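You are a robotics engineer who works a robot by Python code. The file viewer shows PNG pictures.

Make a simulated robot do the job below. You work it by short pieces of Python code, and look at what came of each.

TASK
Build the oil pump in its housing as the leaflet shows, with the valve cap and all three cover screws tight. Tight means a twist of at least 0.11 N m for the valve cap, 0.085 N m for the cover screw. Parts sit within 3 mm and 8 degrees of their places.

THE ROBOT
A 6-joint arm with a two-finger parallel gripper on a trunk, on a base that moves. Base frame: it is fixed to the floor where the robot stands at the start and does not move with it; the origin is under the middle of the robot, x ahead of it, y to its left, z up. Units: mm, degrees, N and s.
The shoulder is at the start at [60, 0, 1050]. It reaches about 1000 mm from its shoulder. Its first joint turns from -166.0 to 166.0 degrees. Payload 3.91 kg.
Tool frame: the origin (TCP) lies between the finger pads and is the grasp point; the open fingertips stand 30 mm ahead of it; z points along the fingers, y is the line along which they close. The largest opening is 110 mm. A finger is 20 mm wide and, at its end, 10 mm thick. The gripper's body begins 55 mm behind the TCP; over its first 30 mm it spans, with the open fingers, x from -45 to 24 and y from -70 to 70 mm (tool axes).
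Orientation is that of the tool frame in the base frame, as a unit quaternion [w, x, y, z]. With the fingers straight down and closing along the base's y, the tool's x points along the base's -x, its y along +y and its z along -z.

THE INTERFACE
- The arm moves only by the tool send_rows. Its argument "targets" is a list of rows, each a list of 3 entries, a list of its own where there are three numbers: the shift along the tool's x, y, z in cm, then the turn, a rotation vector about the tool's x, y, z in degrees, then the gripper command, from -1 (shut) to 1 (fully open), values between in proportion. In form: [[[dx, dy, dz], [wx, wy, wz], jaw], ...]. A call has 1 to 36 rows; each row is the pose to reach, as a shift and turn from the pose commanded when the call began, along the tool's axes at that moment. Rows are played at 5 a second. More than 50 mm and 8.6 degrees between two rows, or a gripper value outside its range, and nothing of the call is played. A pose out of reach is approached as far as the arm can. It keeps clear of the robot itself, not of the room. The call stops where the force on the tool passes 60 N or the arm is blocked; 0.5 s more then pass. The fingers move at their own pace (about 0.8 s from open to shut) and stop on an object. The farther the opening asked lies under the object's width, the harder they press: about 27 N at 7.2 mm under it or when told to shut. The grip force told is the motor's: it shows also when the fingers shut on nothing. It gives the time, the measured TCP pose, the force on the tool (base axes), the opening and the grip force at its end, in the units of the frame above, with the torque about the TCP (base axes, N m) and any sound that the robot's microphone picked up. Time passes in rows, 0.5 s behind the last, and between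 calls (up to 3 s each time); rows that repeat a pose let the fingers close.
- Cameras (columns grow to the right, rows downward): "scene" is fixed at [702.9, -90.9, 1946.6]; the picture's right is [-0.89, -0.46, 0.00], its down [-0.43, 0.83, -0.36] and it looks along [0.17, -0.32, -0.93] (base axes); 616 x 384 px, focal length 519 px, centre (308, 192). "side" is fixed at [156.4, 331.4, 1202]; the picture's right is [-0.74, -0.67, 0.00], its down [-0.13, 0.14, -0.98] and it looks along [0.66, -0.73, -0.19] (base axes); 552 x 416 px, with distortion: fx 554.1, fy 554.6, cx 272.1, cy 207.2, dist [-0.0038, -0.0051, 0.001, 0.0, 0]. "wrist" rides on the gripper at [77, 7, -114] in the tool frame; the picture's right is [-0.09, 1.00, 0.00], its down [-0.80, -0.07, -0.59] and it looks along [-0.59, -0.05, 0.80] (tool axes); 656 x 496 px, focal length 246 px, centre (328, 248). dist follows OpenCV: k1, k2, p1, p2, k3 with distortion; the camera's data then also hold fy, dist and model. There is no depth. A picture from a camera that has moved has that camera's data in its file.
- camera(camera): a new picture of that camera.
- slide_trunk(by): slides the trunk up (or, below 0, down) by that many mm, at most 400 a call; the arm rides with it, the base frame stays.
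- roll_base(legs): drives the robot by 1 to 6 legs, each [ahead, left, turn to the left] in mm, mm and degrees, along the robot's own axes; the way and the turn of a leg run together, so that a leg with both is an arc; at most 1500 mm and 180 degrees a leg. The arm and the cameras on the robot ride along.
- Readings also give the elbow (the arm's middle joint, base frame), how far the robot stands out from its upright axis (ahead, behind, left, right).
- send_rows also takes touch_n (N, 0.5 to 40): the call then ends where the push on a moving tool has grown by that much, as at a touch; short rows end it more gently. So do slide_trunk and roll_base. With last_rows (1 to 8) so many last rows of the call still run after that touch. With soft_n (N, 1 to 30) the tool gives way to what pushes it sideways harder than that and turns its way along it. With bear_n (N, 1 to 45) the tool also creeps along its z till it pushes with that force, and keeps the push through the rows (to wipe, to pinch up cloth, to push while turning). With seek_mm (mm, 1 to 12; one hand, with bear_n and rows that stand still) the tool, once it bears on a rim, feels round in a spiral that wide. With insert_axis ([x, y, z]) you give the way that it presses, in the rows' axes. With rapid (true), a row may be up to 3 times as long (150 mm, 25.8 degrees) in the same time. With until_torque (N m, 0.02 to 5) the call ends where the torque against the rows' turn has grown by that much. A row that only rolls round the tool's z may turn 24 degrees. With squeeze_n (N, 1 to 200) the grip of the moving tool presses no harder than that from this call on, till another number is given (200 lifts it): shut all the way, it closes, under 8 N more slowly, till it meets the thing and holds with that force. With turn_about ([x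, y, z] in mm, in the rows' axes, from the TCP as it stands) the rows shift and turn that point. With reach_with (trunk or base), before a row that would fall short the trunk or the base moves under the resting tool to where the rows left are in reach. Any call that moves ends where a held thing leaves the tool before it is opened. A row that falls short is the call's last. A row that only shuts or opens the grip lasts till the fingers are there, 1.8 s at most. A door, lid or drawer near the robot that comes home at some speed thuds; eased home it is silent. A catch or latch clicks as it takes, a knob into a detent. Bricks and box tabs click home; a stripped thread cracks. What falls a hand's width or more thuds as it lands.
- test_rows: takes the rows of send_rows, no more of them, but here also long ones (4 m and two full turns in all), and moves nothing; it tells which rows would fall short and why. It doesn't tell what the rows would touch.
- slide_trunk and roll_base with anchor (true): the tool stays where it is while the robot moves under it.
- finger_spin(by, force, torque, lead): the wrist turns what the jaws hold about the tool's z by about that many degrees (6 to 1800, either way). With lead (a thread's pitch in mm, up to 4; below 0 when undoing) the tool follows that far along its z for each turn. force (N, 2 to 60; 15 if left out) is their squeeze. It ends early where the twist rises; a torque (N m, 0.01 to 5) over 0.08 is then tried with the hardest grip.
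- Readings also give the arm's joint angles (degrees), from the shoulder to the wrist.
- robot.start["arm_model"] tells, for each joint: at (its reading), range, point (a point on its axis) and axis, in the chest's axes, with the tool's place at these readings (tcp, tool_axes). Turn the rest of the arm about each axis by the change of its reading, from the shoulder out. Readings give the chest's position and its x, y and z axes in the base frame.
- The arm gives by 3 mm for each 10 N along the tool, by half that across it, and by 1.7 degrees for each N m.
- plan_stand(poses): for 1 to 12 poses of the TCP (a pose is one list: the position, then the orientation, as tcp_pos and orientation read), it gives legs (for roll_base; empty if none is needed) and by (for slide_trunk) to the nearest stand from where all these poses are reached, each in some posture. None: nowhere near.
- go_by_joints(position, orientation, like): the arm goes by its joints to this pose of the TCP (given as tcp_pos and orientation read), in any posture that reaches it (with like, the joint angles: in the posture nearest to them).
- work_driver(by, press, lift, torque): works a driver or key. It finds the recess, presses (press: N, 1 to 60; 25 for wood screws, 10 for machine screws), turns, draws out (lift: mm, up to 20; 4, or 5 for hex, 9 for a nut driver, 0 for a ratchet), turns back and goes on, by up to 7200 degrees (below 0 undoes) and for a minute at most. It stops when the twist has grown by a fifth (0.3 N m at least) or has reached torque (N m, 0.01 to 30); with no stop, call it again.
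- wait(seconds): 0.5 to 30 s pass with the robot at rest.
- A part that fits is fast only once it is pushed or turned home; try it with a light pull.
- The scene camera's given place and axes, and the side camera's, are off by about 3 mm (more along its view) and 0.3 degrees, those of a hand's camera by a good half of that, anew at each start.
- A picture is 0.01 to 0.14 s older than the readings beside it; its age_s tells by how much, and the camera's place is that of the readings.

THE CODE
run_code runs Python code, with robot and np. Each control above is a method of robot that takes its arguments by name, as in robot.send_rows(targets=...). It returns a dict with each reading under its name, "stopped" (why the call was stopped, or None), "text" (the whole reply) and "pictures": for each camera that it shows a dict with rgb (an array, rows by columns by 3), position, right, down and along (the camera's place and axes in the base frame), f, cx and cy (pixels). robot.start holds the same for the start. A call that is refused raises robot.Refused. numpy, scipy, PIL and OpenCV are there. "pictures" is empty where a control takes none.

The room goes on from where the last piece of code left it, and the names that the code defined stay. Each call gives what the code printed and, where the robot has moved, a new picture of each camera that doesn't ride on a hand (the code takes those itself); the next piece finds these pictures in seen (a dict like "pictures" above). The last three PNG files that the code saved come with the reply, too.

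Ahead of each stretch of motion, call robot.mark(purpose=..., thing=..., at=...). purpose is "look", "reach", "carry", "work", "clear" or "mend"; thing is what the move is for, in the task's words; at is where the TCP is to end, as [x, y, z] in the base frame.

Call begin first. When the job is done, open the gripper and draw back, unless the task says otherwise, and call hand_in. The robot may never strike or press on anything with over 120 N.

Request:
begin()

```text
The code runs in /workdir/runs/start0.
time_s: 0.0
tcp_pos: [407.1, -62.1, 1135.3]
orientation: [0.0, -0.001, 1.0, 0.0]
contact_force: [0.0, -1.0, -0.9]
ft_torque: [0.0, -0.01, -0.01]
grip_width: 110.1
finger_force: 0.1
joint angles: [-0.5, 8.2, 0.0, 96.9, 0.0, 74.9, 0.5]
elbow: [73.0, 1.4, 1482.8]
trunk travel left (down, up): [-465.0, 75.0]
robot x, y, heading: [1.5, -2.1, -0.1]
stands out: [452.0, 280.0, 280.0, 280.0]
chest position: [1.0, -0.5, 1050.2]
chest axes: [[1.0, 0.0, -0.0003], [0.0, 1.0, 0.0001], [0.0003, -0.0001, 1.0]]
at 0 s; pictures: scene, side
```

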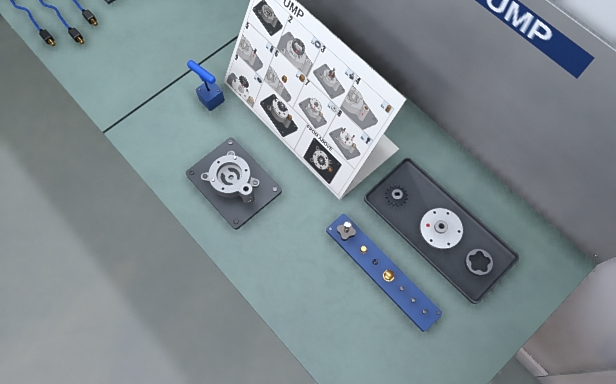

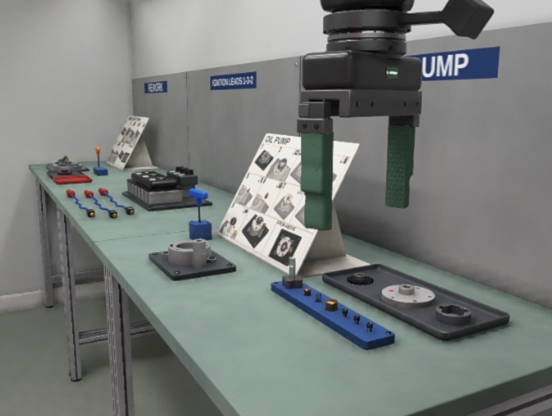

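```python
import numpy as np, cv2, json
from PIL import Image
s=robot.start
for k,v in s.items():
    if k!='pictures': print(k, v)
for k,p in s['pictures'].items():
    print(k,{a:(b if a!='rgb' else b.shape) for a,b in p.items()})
def save(rgb,name,box=None,z=1):
    im=Image.fromarray(np.asarray(rgb).astype(np.uint8))
    if box: im=im.crop(box)
    im=im.resize((int(im.width*z),int(im.height*z)),Image.BICUBIC)
    im.save(name)
save(s['pictures']['scene']['rgb'],'a.png',(210,0,420,210),5)
save(s['pictures']['side']['rgb'],'b.png',(200,120,380,290),6)
w=robot.camera(camera='wrist')
print(w['text'])
save(w['pictures']['wrist']['rgb'],'c.png',None,2)
```

```text
stopped None
text time_s: 0.0
tcp_pos: [407.1, -62.1, 1135.3]
orientation: [0.0, -0.001, 1.0, 0.0]
contact_force: [0.0, -1.0, -0.9]
ft_torque: [0.0, -0.01, -0.01]
grip_width: 110.1
finger_force: 0.1
joint angles: [-0.5, 8.2, 0.0, 96.9, 0.0, 74.9, 0.5]
elbow: [73.0, 1.4, 1482.8]
trunk travel left (down, up): [-465.0, 75.0]
robot x, y, heading: [1.5, -2.1, -0.1]
stands out: [452.0, 280.0, 280.0, 280.0]
chest position: [1.0, -0.5, 1050.2]
chest axes: [[1.0, 0.0, -0.0003], [0.0, 1.0, 0.0001], [0.0003, -0.0001, 1.0]]
time_s 0.0
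tcp_pos [407.1, -62.1, 1135.3]
orientation [0.0, -0.001, 1.0, 0.0]
contact_force [0.0, -1.0, -0.9]
ft_torque [0.0, -0.01, -0.01]
grip_width 110.1
finger_force 0.1
joint angles [-0.5, 8.2, 0.0, 96.9, 0.0, 74.9, 0.5]
elbow [73.0, 1.4, 1482.8]
trunk travel left (down, up) [-465.0, 75.0]
robot x, y, heading [1.5, -2.1, -0.1]
stands out [452.0, 280.0, 280.0, 280.0]
chest position [1.0, -0.5, 1050.2]
chest axes [[1.0, 0.0, -0.0003], [0.0, 1.0, 0.0001], [0.0003, -0.0001, 1.0]]
arm_model {'at': [-0.47, 8.21, 0.0, 96.88, -0.01, 74.92, 0.46], 'range': [[-164.0, 164.0], [-84.0, 118.0], [0.0, 0.0], [2.0, 152.0], [-164.0, 164.0], [-115.0, 115.0], [-172.0, 172.0]], 'point': [[59.7, 0.1, -179.9], [59.7, 0.1, 0.1], [78.0, 0.3, 127.8], [71.4, 0.2, 432.9], [169.7, 1.0, 354.6], [406.6, -62.2, 291.0], [406.6, -62.2, 221.0]], 'axis': [[0.0003, -0.0001, -1.0], [-0.0081, 1.0, -0.0001], [0.0, 0.0, 0.0], [-0.0081, 1.0, -0.0001], [0.9656, 0.0078, -0.26], [-0.0081, 1.0, -0.0002], [0.0003, -0.0002, -1.0]], 'slides': [False, False, False, False, False, False, False], 'tcp': [406.6, -62.2, 86.0], 'tool_axes': [[-1.0, 0.0, -0.0003], [0.0, 1.0, -0.0002], [0.0003, -0.0002, -1.0]]}
scene {'position': array([ 702.9,  -90.9, 1946.6]), 'right': array([-0.8867, -0.4624,  0.    ]), 'down': array([-0.4307,  0.826 , -0.3637]), 'along': array([ 0.1682, -0.3225, -0.9315]), 'f': 519.0, 'cx': 308.0, 'cy': 192.0, 'age_s': 0.056, 'rgb': (384, 616, 3)}
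wrist {'position': array([ 330.7,  -56.1, 1250. ]), 'right': array([8.770e-02, 9.961e-01, 5.000e-04]), 'down': array([ 0.8019, -0.0709,  0.5932]), 'along': array([ 0.591 , -0.0517, -0.805 ]), 'f': 246.0, 'cx': 328.0, 'cy': 248.0, 'age_s': 0.024, 'rgb': (496, 656, 3)}
side {'position': array([ 156.4,  331.4, 1202. ]), 'right': array([-0.7443, -0.6678,  0.    ]), 'down': array([-0.1275,  0.1421, -0.9816]), 'along': array([ 0.6555, -0.7306, -0.1909]), 'f': 554.1, 'cx': 272.1, 'cy': 207.2, 'fy': 554.6, 'dist': array([-0.0038, -0.0051,  0.001 ,  0.    ,  0.    ]), 'model': 'radial', 'age_s': 0.101, 'rgb': (416, 552, 3)}
taken
at 0 s; pictures: a.png, b.png, c.png
```

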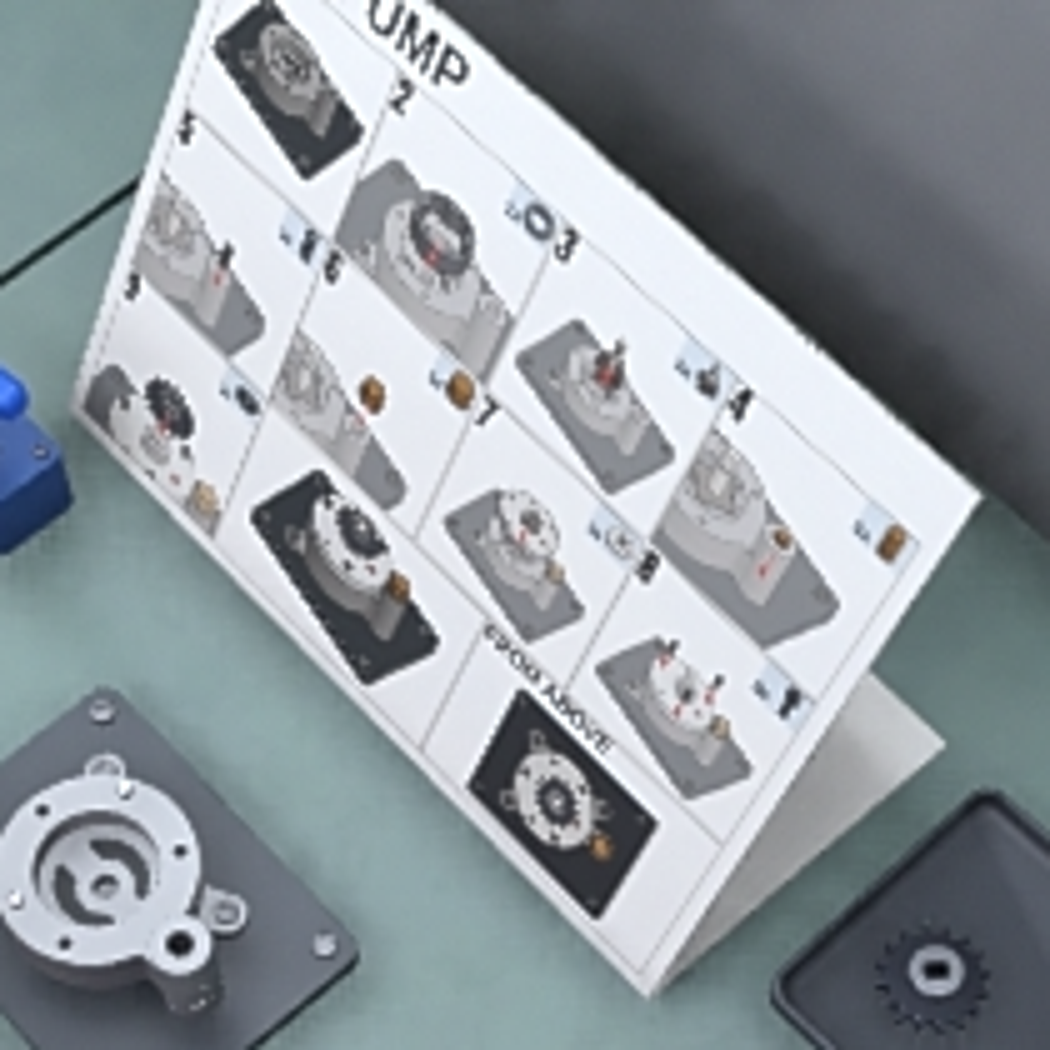

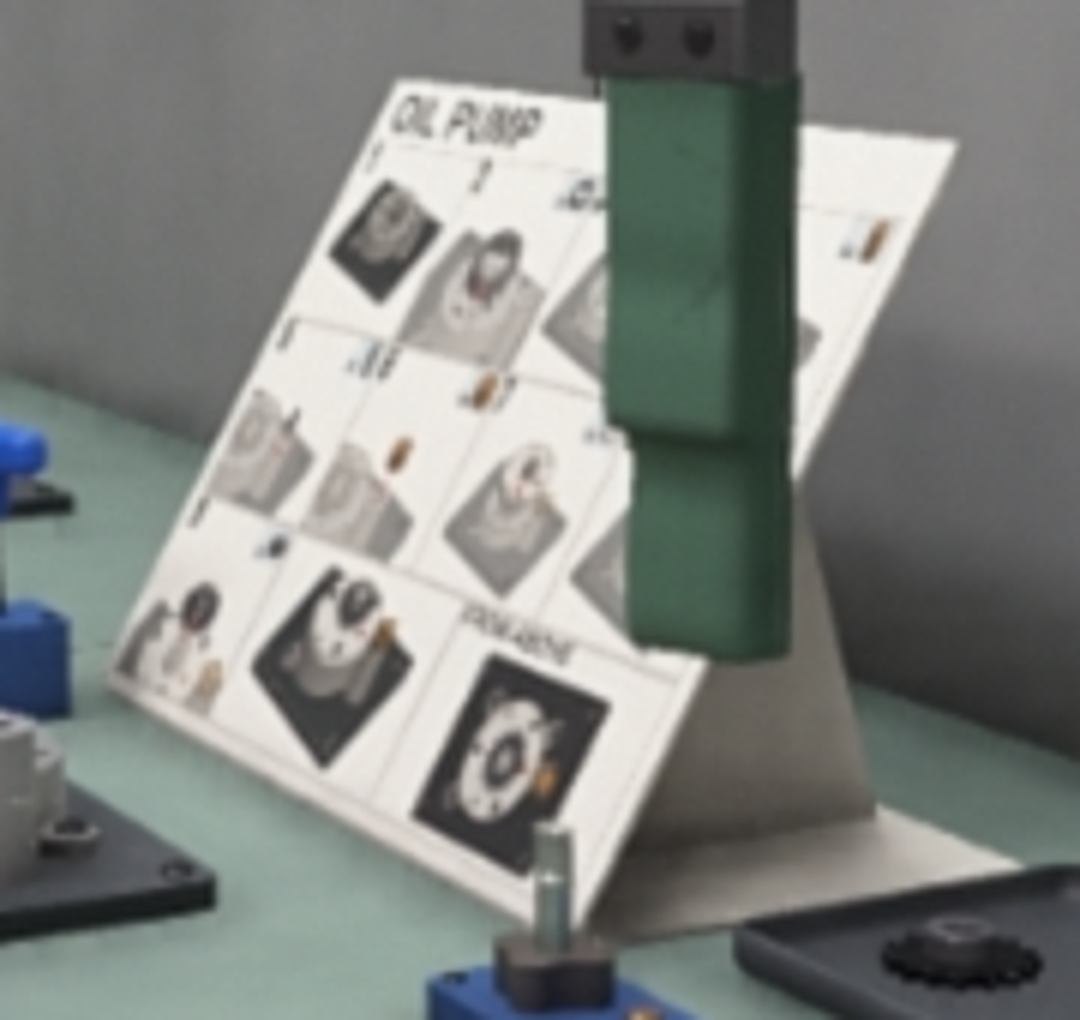

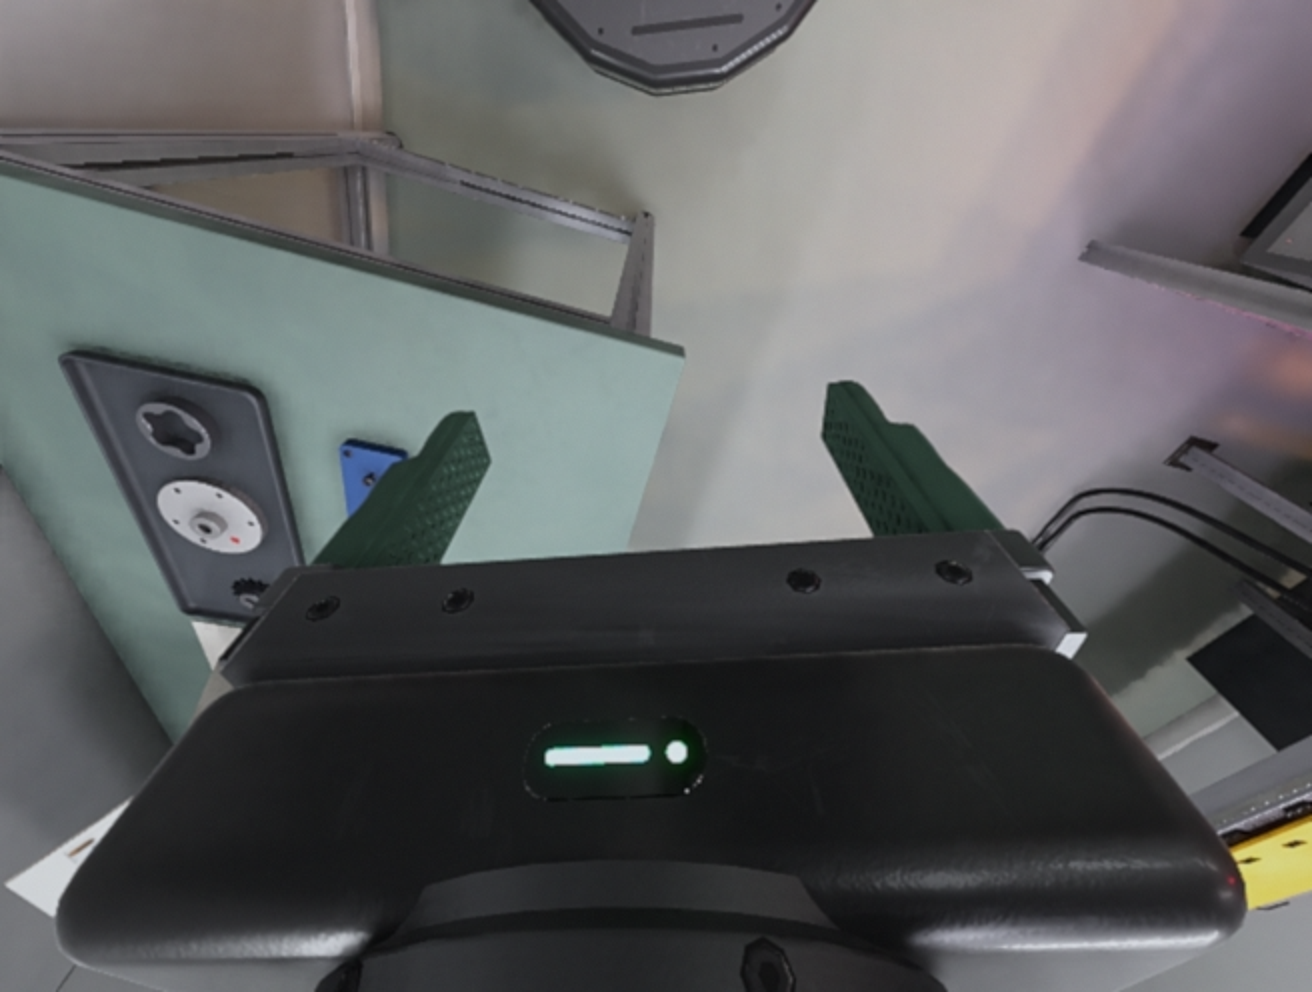

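```python
def shot(c,n=1):
    ps=[robot.camera(camera=c)['pictures'][c] for i in range(n)]
    p=dict(ps[-1]); p['rgb']=np.mean([q['rgb'].astype(float) for q in ps],0)
    return p
SC=shot('scene',8); SD=shot('side',8); W0=shot('wrist',6)
def save(rgb,name,box=None,z=1,grid=0):
    a=np.clip(np.asarray(rgb,dtype=np.float32),0,255)
    if box is None: box=(0,0,a.shape[1],a.shape[0])
    a=a[box[1]:box[3],box[0]:box[2]]
    a=cv2.resize(a,None,fx=z,fy=z,interpolation=cv2.INTER_CUBIC)
    a=np.ascontiguousarray(np.clip(a,0,255).astype(np.uint8))
    if grid:
        for x in range((box[0]//grid+1)*grid,box[2],grid):
            X=int((x-box[0]+.5)*z); cv2.line(a,(X,0),(X,8),(255,255,0),1); cv2.putText(a,str(x),(X-12,20),0,.4,(255,255,0))
        for y in range((box[1]//grid+1)*grid,box[3],grid):
            Y=int((y-box[1]+.5)*z); cv2.line(a,(0,Y),(8,Y),(255,255,0),1); cv2.putText(a,str(y),(10,Y+4),0,.4,(255,255,0))
    Image.fromarray(a).save(name)
save(SC['rgb'],'a.png',(170,50,300,240),6,10)
save(SC['rgb'],'b.png',(315,150,525,340),6,10)
save(SD['rgb'],'c.png',(260,245,520,355),5,10)
```

```text
at 0 s; pictures: a.png, b.png, c.png
```

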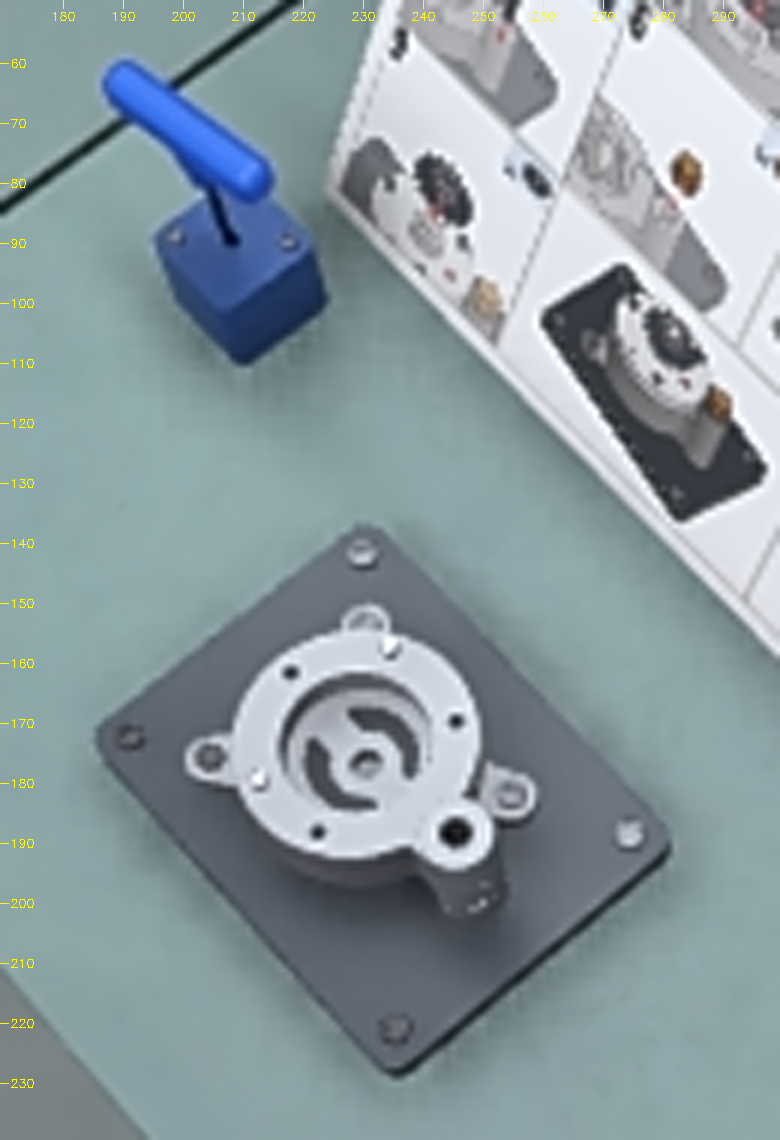

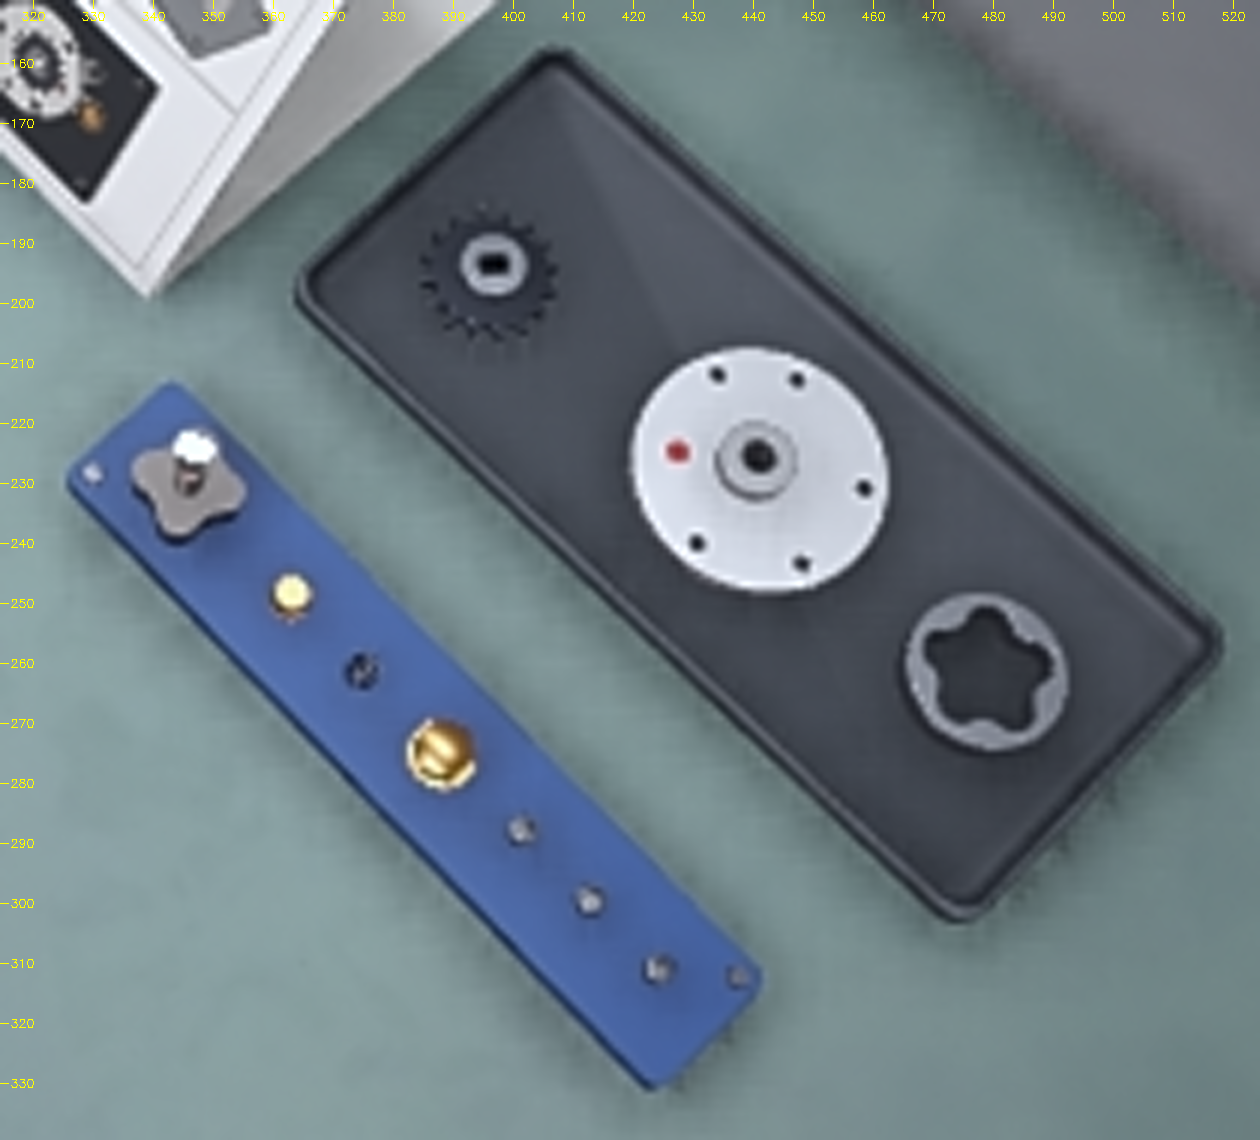

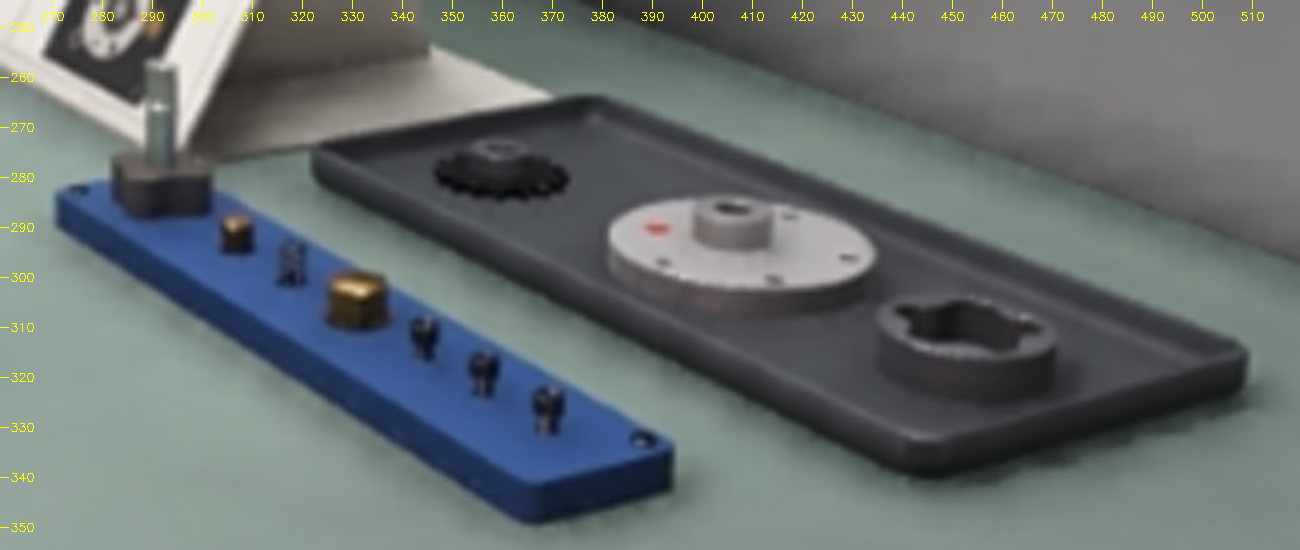

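```python
def ray(p,u,v):
    x=(u-p['cx'])/p['f']; y=(v-p['cy'])/p.get('fy',p['f'])
    if 'dist' in p:
        K=np.array([[p['f'],0,p['cx']],[0,p['fy'],p['cy']],[0,0,1.]])
        x,y=cv2.undistortPoints(np.array([[[u,v]]],float),K,np.array(p['dist']))[0,0]
    d=p['along']+x*p['right']+y*p['down']
    return np.array(p['position'],float), d/np.linalg.norm(d)
def proj(p,X):
    X=np.asarray(X,float)-p['position']
    z=X@p['along']; x=X@p['right']/z; y=X@p['down']/z
    if 'dist' in p:
        k1,k2,p1,p2,k3=p['dist']; r=x*x+y*y; f=1+k1*r+k2*r*r
        x,y=x*f+2*p1*x*y+p2*(r+2*x*x), y*f+p1*(r+2*y*y)+2*p2*x*y
    return np.stack([p['cx']+p['f']*x,p['cy']+p.get('fy',p['f'])*y],-1)
def tri(*obs):
    A=np.zeros((3,3));b=np.zeros(3);rs=[ray(*o) for o in obs]
    for o,d in rs:
        M=np.eye(3)-np.outer(d,d);A+=M;b+=M@o
    X=np.linalg.solve(A,b)
    return X.round(1),[round(float(np.linalg.norm(np.cross(X-o,d))),1) for o,d in rs]
def onz(p,u,v,z):
    o,d=ray(p,u,v); return o+d*(z-o[2])/d[2]
def zc(x,y,box,z): return (box[0]+x/z-.5, box[1]+y/z-.5)
B=lambda x,y:(SC,)+zc(x,y,(315,150),6); C=lambda x,y:(SD,)+zc(x,y,(260,245),5)
for n,a,b in [('reddot',B(678,452),C(657,229)),('cover hub',B(759,456),C(732,208)),('sprocket',B(494,264),C(500,149)),('outer',B(987,670),C(967,326)),('shaft top',B(195,446),C(161,66)),('plunger',B(291,592),C(236,219)),('cap',B(443,748),C(357,280)),('s1',B(522,829),C(425,320)),('s2',B(590,900),C(484,356)),('s3',B(658,968),C(548,390)),('strip screw',B(738,976),C(643,439)),('strip screw2',B(92,472),C(79,190))]:
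    print(n,*tri(a,b))
save(SD['rgb'],'a.png',(140,180,250,290),9,10)
```

```text
reddot [ 631.3 -517.6  865.5] [0.0, 0.0]
cover hub [ 605.8 -524.9  877.4] [0.1, 0.1]
sprocket [ 720.6 -552.7  867.8] [0.2, 0.2]
outer [ 503.6 -491.7  869.8] [0.0, 0.0]
shaft top [ 784.  -421.8  917.2] [0.0, 0.0]
plunger [ 733.2 -402.4  875.4] [0.3, 0.3]
cap [ 662.1 -375.9  877.9] [0.7, 0.7]
s1 [ 626.4 -363.   877.1] [0.7, 0.7]
s2 [ 596.2 -351.3  876.8] [0.4, 0.4]
s3 [ 566.7 -340.8  877.3] [0.4, 0.4]
strip screw [ 540.6 -353.2  865.6] [0.3, 0.3]
strip screw2 [ 816.7 -412.9  864.5] [0.5, 0.5]
at 0 s; pictures: a.png
```

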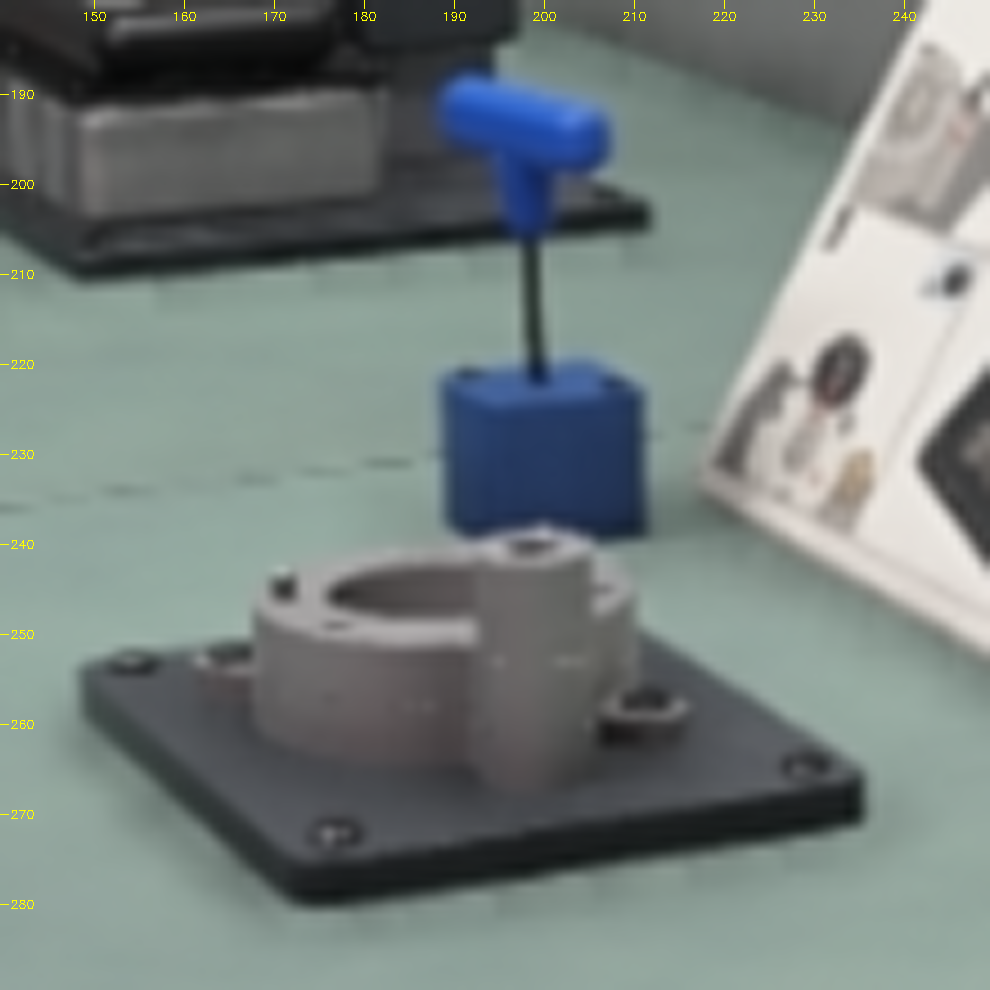

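```python
A_=lambda x,y:(SC,)+zc(x,y,(170,50),6); D_=lambda x,y:(SD,)+zc(x,y,(140,180),9)
for n,a,b in [('valve bore',A_(456,832),D_(532,546)),('plate s1',A_(396,1029),D_(335,832)),('plate s2',A_(630,832),D_(806,765)),('plate s3',A_(131,737),D_(133,661)),('pocket',A_(356,745),D_(445,594)),('hole1',A_(318,832),D_(336,625)),('dowel',A_(259,777),D_(285,580)),('key hole',A_(232,240),D_(538,380)),('key handle',A_(187,128),D_(524,122)),('key end1',A_(126,84),D_(470,106)),('key end2',A_(250,176),D_(580,137))]:
    print(n,*tri(a,b))
def ortho(p,c,half,z,res,ang=0):
    # image right = +x rotated by ang, up = +y
    hx,hy=half if np.ndim(half) else (half,half)
    xs=np.arange(-hx,hx,res)+res/2; ys=np.arange(hy,-hy,-res)-res/2
    X,Y=np.meshgrid(xs,ys); ca,sa=np.cos(np.radians(ang)),np.sin(np.radians(ang))
    P=np.stack([c[0]+ca*X-sa*Y,c[1]+sa*X+ca*Y,np.full_like(X,z)],-1)
    uv=proj(p,P).astype(np.float32)
    return cv2.remap(np.asarray(p['rgb'],np.float32),uv[...,0],uv[...,1],cv2.INTER_CUBIC)
def saveo(p,name,c,half,z,res,grid=10,marks=(),gain=1,gamma=1):
    a=np.clip(ortho(p,c,half,z,res)*gain,0,255); a=np.ascontiguousarray((255*(a/255)**gamma).astype(np.uint8))
    hx,hy=half if np.ndim(half) else (half,half)
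    for x in np.arange(np.ceil((c[0]-hx)/grid)*grid,c[0]+hx,grid):
        X=int((x-c[0]+hx)/res); cv2.line(a,(X,0),(X,8),(255,255,0),1); cv2.putText(a,'%d'%x,(X-12,20),0,.4,(255,255,0))
    for y in np.arange(np.ceil((c[1]-hy)/grid)*grid,c[1]+hy,grid):
        Y=int((c[1]+hy-y)/res); cv2.line(a,(0,Y),(8,Y),(255,255,0),1); cv2.putText(a,'%d'%y,(10,Y+4),0,.4,(255,255,0))
    for m in marks:
        cv2.circle(a,(int(((m[0]-c[0]+hx)/res-.5)*16),int(((c[1]+hy-m[1])/res-.5)*16)),int(m[2]/res*16),(255,0,0),1,cv2.LINE_AA,4)
    if name: Image.fromarray(a).save(name)
    return a
saveo(SC,'a.png',(750,-400),(600,450),850,1,100)
saveo(SC,'b.png',(1050,-400),(70,70),890,.14,10)
for n,a,b in [('leaf br',(SC,339.5,198.5),(SD,295,278)),('leaf bl',(SC,223.5,81),(SD,217,234)),('leaf tr',(SC,406,98.5),(SD,359.5,143))]:
    print(n,*tri(a,b))
```

```text
valve bore [1011.2 -393.7  916.7] [0.2, 0.2]
plate s1 [1007.7 -331.9  863.8] [0.1, 0.1]
plate s2 [ 969.6 -439.7  862.5] [0.2, 0.2]
plate s3 [1155.6 -385.9  863.9] [0.3, 0.3]
pocket [1068.7 -414.4  890.9] [0.6, 0.6]
hole1 [1063.4 -377.7  891.7] [0.1, 0.1]
dowel [1092.1 -385.2  896.1] [0.2, 0.2]
key hole [1221.7 -576.4  894.4] [0.0, 0.0]
key handle [1225.1 -576.1  968.4] [0.3, 0.3]
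key end1 [1255.3 -581.8  969. ] [0.3, 0.3]
key end2 [1193.3 -569.   968.7] [0.4, 0.4]
leaf br [ 830.5 -488.7  851.7] [0.2, 0.2]
leaf bl [1221.6 -635.4  851.2] [0.9, 0.9]
leaf tr [ 778.1 -627.2 1115.2] [0.0, 0.0]
at 0 s; pictures: a.png, b.png
```

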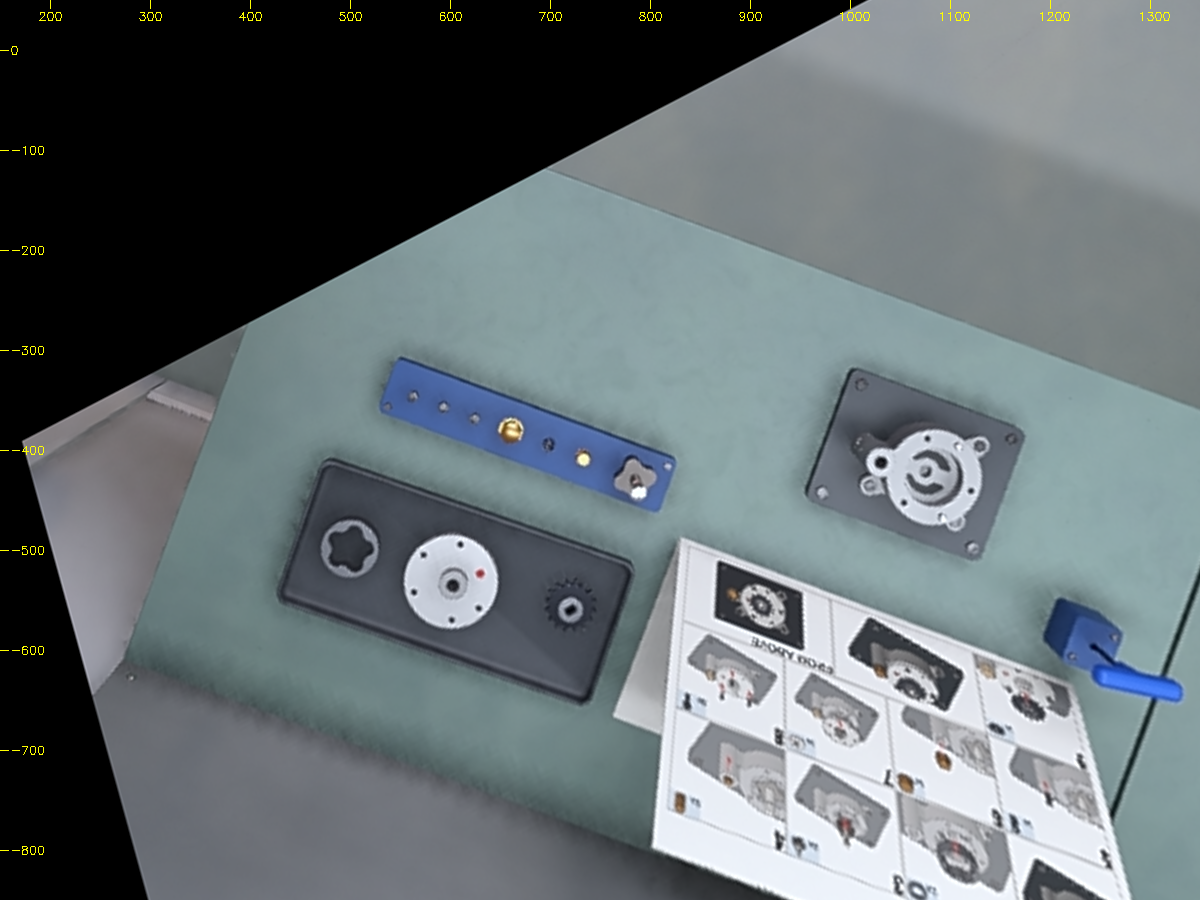

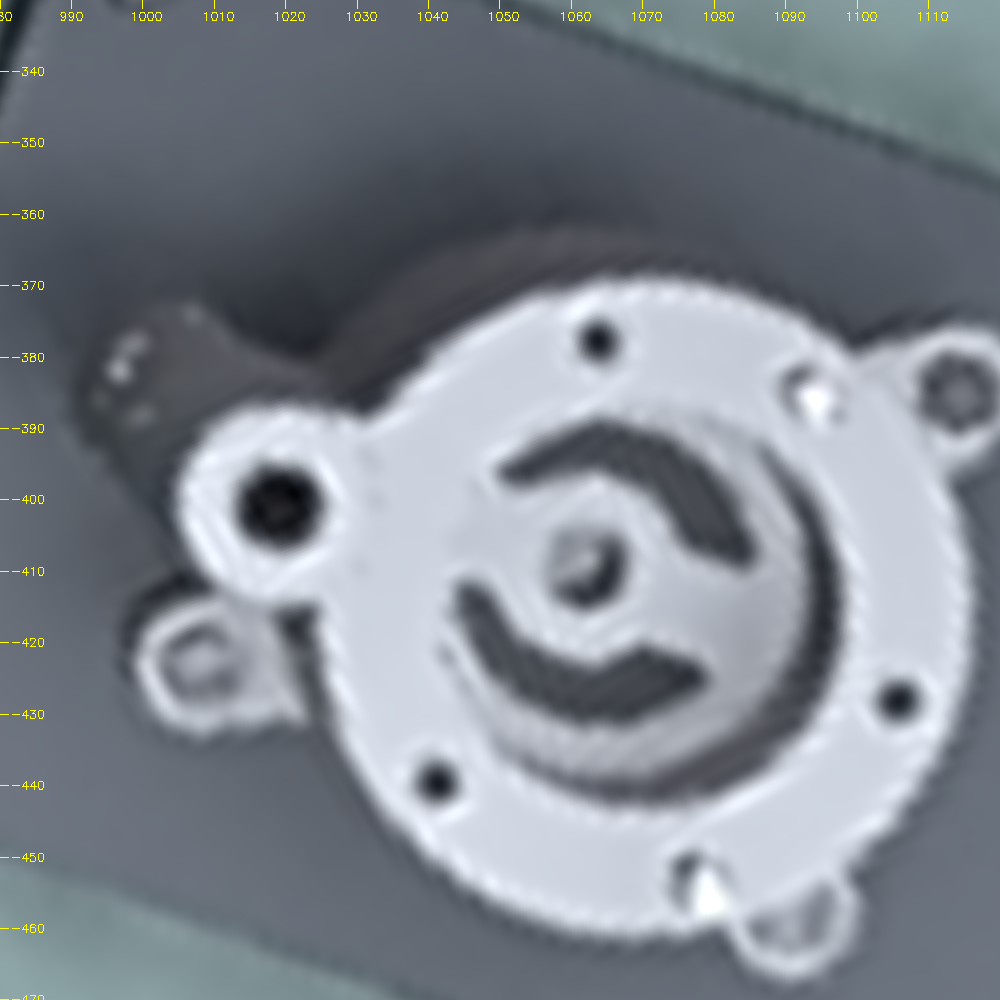

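```python
bl=np.array([1221.6,-635.4,851.2]);br=np.array([830.5,-488.7,851.7]);tr=np.array([778.1,-627.2,1115.2])
def leaf(p,name,res=.3,box=None):
    ex=br-bl;W=np.linalg.norm(ex);ex=ex/W;ey=tr-br;H=np.linalg.norm(ey);ey=ey/H
    if box is None: box=(0,0,W,H)
    X,Y=np.meshgrid(np.arange(box[0],box[2],res),np.arange(box[3],box[1],-res))
    uv=proj(p,bl+X[...,None]*ex+Y[...,None]*ey).astype(np.float32)
    a=cv2.remap(np.asarray(p['rgb'],np.float32),uv[...,0],uv[...,1],cv2.INTER_CUBIC)
    save(a,name)
leaf(SC,'a.png'); leaf(SD,'b.png')
from scipy.spatial.transform import Rotation as Rot
def Rdown(yaw): return Rot.from_euler('z',yaw,degrees=True).as_matrix()@np.diag([-1.,1,-1])
def quat(R):
    q=Rot.from_matrix(R).as_quat(); return [float(q[3]),float(q[0]),float(q[1]),float(q[2])]
def mat(q): return Rot.from_quat([q[1],q[2],q[3],q[0]]).as_matrix()
pts=[(503,-492,885),(606,-525,900),(720,-553,890),(784,-422,930),(567,-341,900),(1069,-414,920),(1069,-414,1100),(1011,-394,950),(1224,-576,980),(1224,-576,1080)]
print(robot.plan_stand(poses=[list(p)+quat(Rdown(-110)) for p in pts])['text'])
saveo(W0,'c.png',(400,0),(1200,900),0,2,200)
```

```text
legs: [[900.0, 0.0, 0.0], [0.0, 0.0, -15.0]]
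by: 0.0
at 0 s; pictures: scene, side, a.png, b.png, c.png
```

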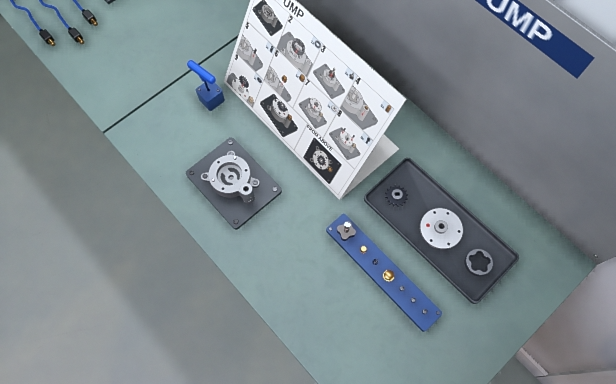

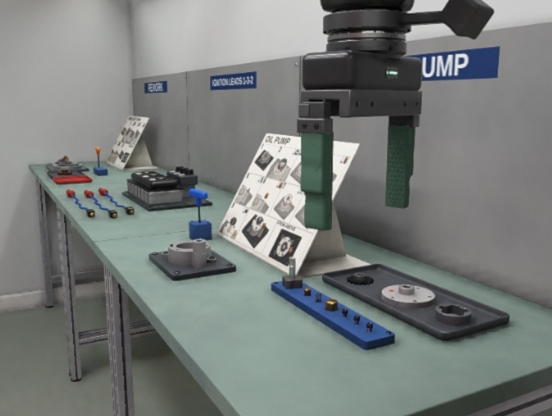

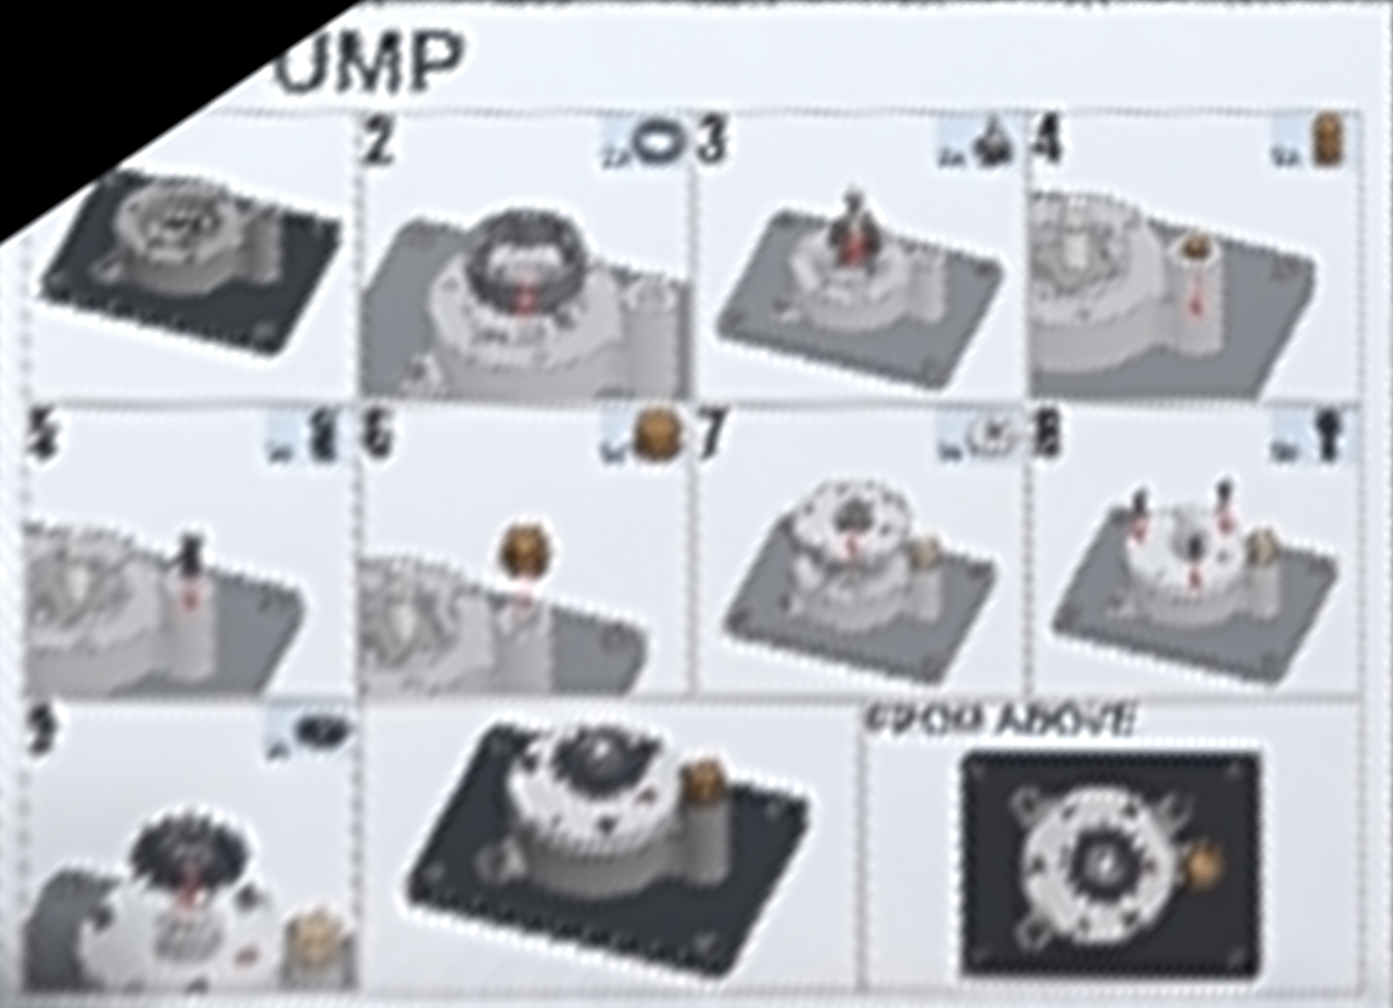

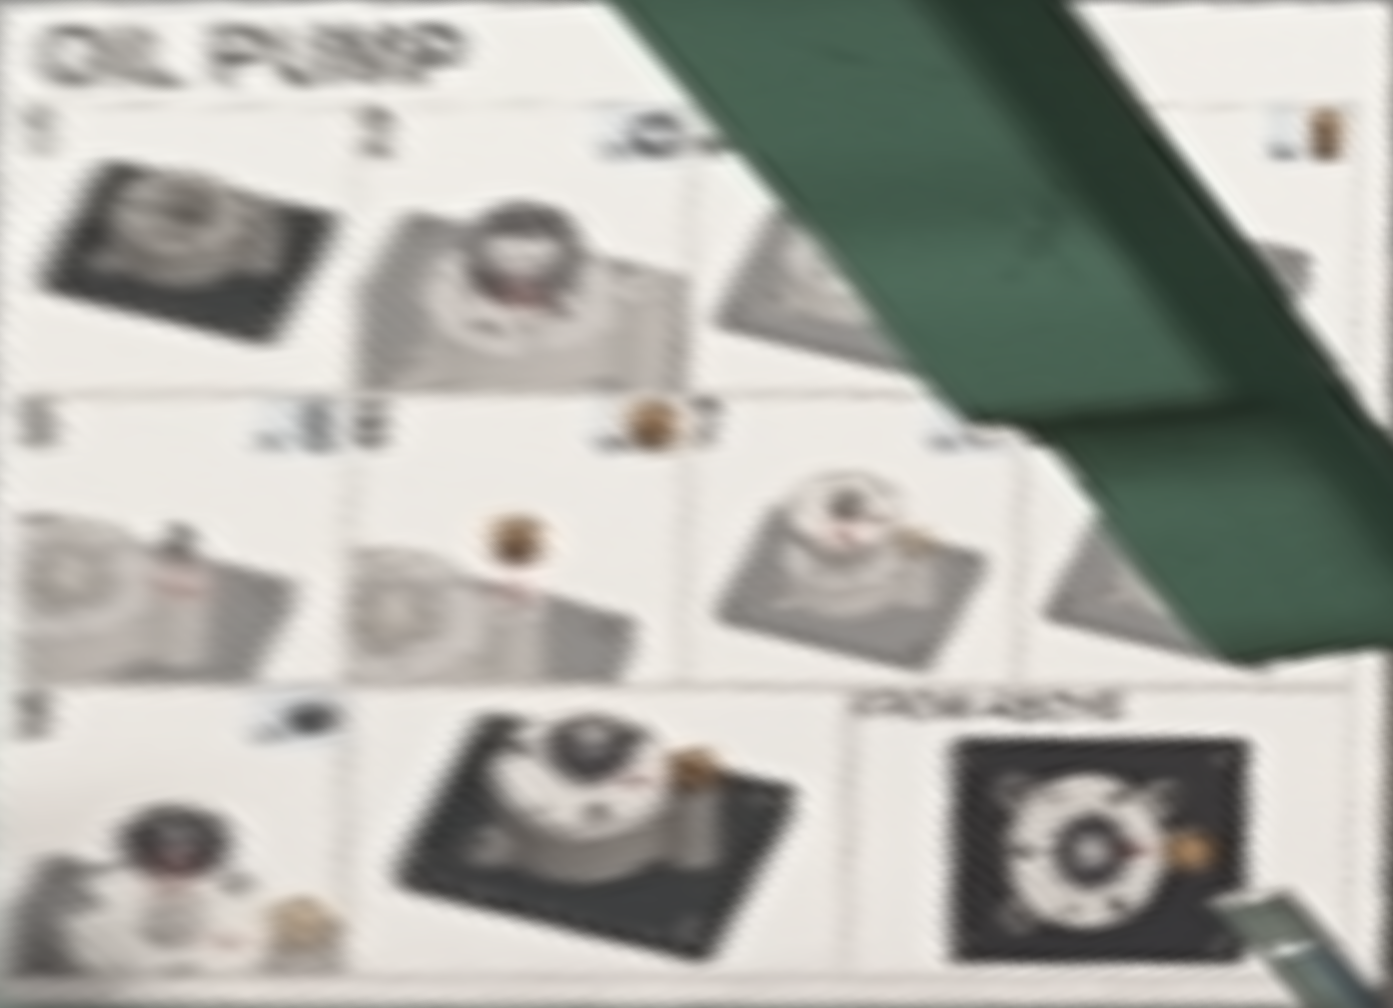

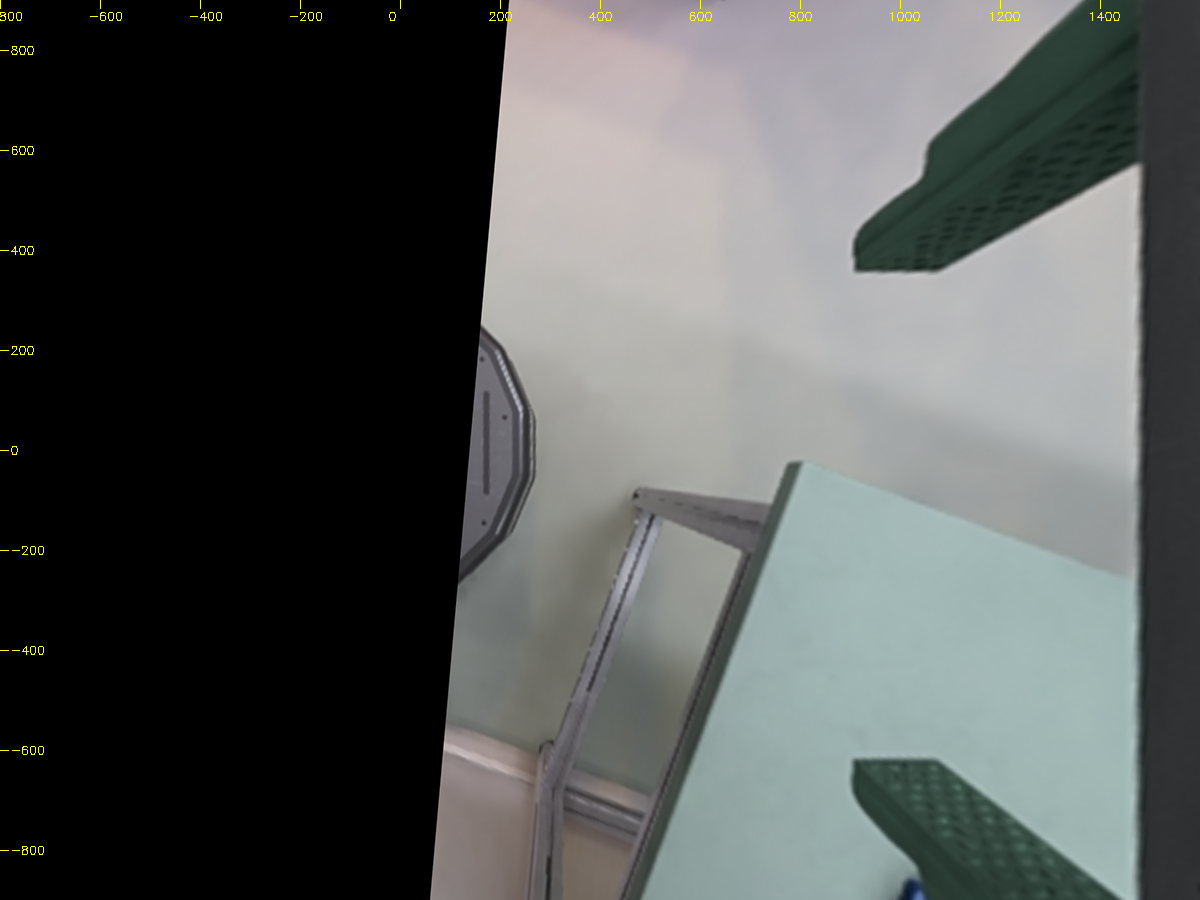

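```python
for n,(u,v),z in [('leg',(545,125),0),('foot',(585,230),0),('cable',(530,258),0),('mat',(594,328),0),('yellow',(620,425),0),('corner',(341.5,178),850),('edge',(315,274),850)]:
    print(n,onz(W0,u,v,z).round())
print(onz(SC,0,21,850),onz(SC,315,383,850))
AM=robot.start['arm_model']
def fk(q):
    R=np.eye(3);t=np.zeros(3)
    for i in range(7):
        a=np.array(AM['axis'][i]);p=np.array(AM['point'][i])
        if not a.any(): continue
        Ri=Rot.from_rotvec(a/np.linalg.norm(a)*np.radians(q[i]-AM['at'][i])).as_matrix()
        t=t+R@(p-Ri@p);R=R@Ri
    return R@np.array(AM['tcp'])+t, R@np.array(AM['tool_axes']).T
from scipy.optimize import least_squares
def ik(P,R,base,q0=None):
    Rb=Rot.from_euler('z',base[2],degrees=True).as_matrix()
    Pl=Rb.T@(np.array(P)-[base[0],base[1],1050]);Rl=Rb.T@R
    idx=[0,1,3,4,5,6]
    def f(x):
        q=np.zeros(7);q[idx]=x;p,r=fk(q)
        return np.r_[p-Pl,300*Rot.from_matrix(r.T@Rl).as_rotvec()]
    r=least_squares(f,np.array(AM['at'])[idx],bounds=np.array(AM['range'])[idx].T)
    return r.x.round(0),round(float(np.linalg.norm(r.fun)),1)
for base in [(1003,124,-110),(965,138,-110)]:
    for p in pts: print(base,p,*ik(p,Rdown(-110),base))
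saveo(W0,'c.png',(900,600),(1200,900),0,2,200)
```

```text
leg [634. 923.   0.]
foot [1251. 1410.    0.]
cable [1445. 1166.    0.]
mat [2266. 1993.    0.]
yellow [4542. 3518.   -0.]
corner [482. -47. 850.]
edge [ 692. -116.  850.]
[1832.80312076 -523.55786579  850.        ] [ 700.57001218 -116.3821097   850.        ]
(1003, 124, -110) (503, -492, 885) [ 16.  73.  31.  -0.  76. -16.] 0.0
(1003, 124, -110) (606, -525, 900) [ 7. 66. 42. -0. 71. -7.] 0.0
(1003, 124, -110) (720, -553, 890) [-3. 63. 51.  0. 66.  3.] 0.0
(1003, 124, -110) (784, -422, 930) [-5. 45. 82.  0. 53.  5.] 0.0
(1003, 124, -110) (567, -341, 900) [ 19.  53.  72.  -0.  55. -19.] 0.0
(1003, 124, -110) (1069, -414, 920) [-38.  42.  90.   0.  48.  38.] 0.0
(1003, 124, -110) (1069, -414, 1100) [-38.  27.  79.   0.  74.  38.] 0.0
(1003, 124, -110) (1011, -394, 950) [-32.  37.  94.   0.  50.  32.] 0.0
(1003, 124, -110) (1224, -576, 980) [-46.  59.  43.   0.  77.  46.] 0.0
(1003, 124, -110) (1224, -576, 1080) [-46.  55.  35.   0.  90.  46.] 0.0
(965, 138, -110) (503, -492, 885) [ 12.  71.  35.  -0.  74. -12.] 0.0
(965, 138, -110) (606, -525, 900) [ 4. 65. 44.  0. 70. -4.] 0.0
(965, 138, -110) (720, -553, 890) [-6. 63. 51.  0. 66.  6.] 0.0
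(965, 138, -110) (784, -422, 930) [-9. 45. 82.  0. 53.  9.] 0.0
(965, 138, -110) (567, -341, 900) [ 15.  51.  75.  -0.  54. -15.] 0.0
(965, 138, -110) (1069, -414, 920) [-41.  44.  86.   0.  50.  41.] 0.0
(965, 138, -110) (1069, -414, 1100) [-41.  30.  75.   0.  75.  41.] 0.0
(965, 138, -110) (1011, -394, 950) [-36.  38.  91.   0.  51.  36.] 0.0
(965, 138, -110) (1224, -576, 980) [-48.  64.  35.   0.  82.  48.] 0.0
(965, 138, -110) (1224, -576, 1080) [-48.  60.  25.   0.  95.  48.] 0.0
at 0 s; pictures: c.png
```

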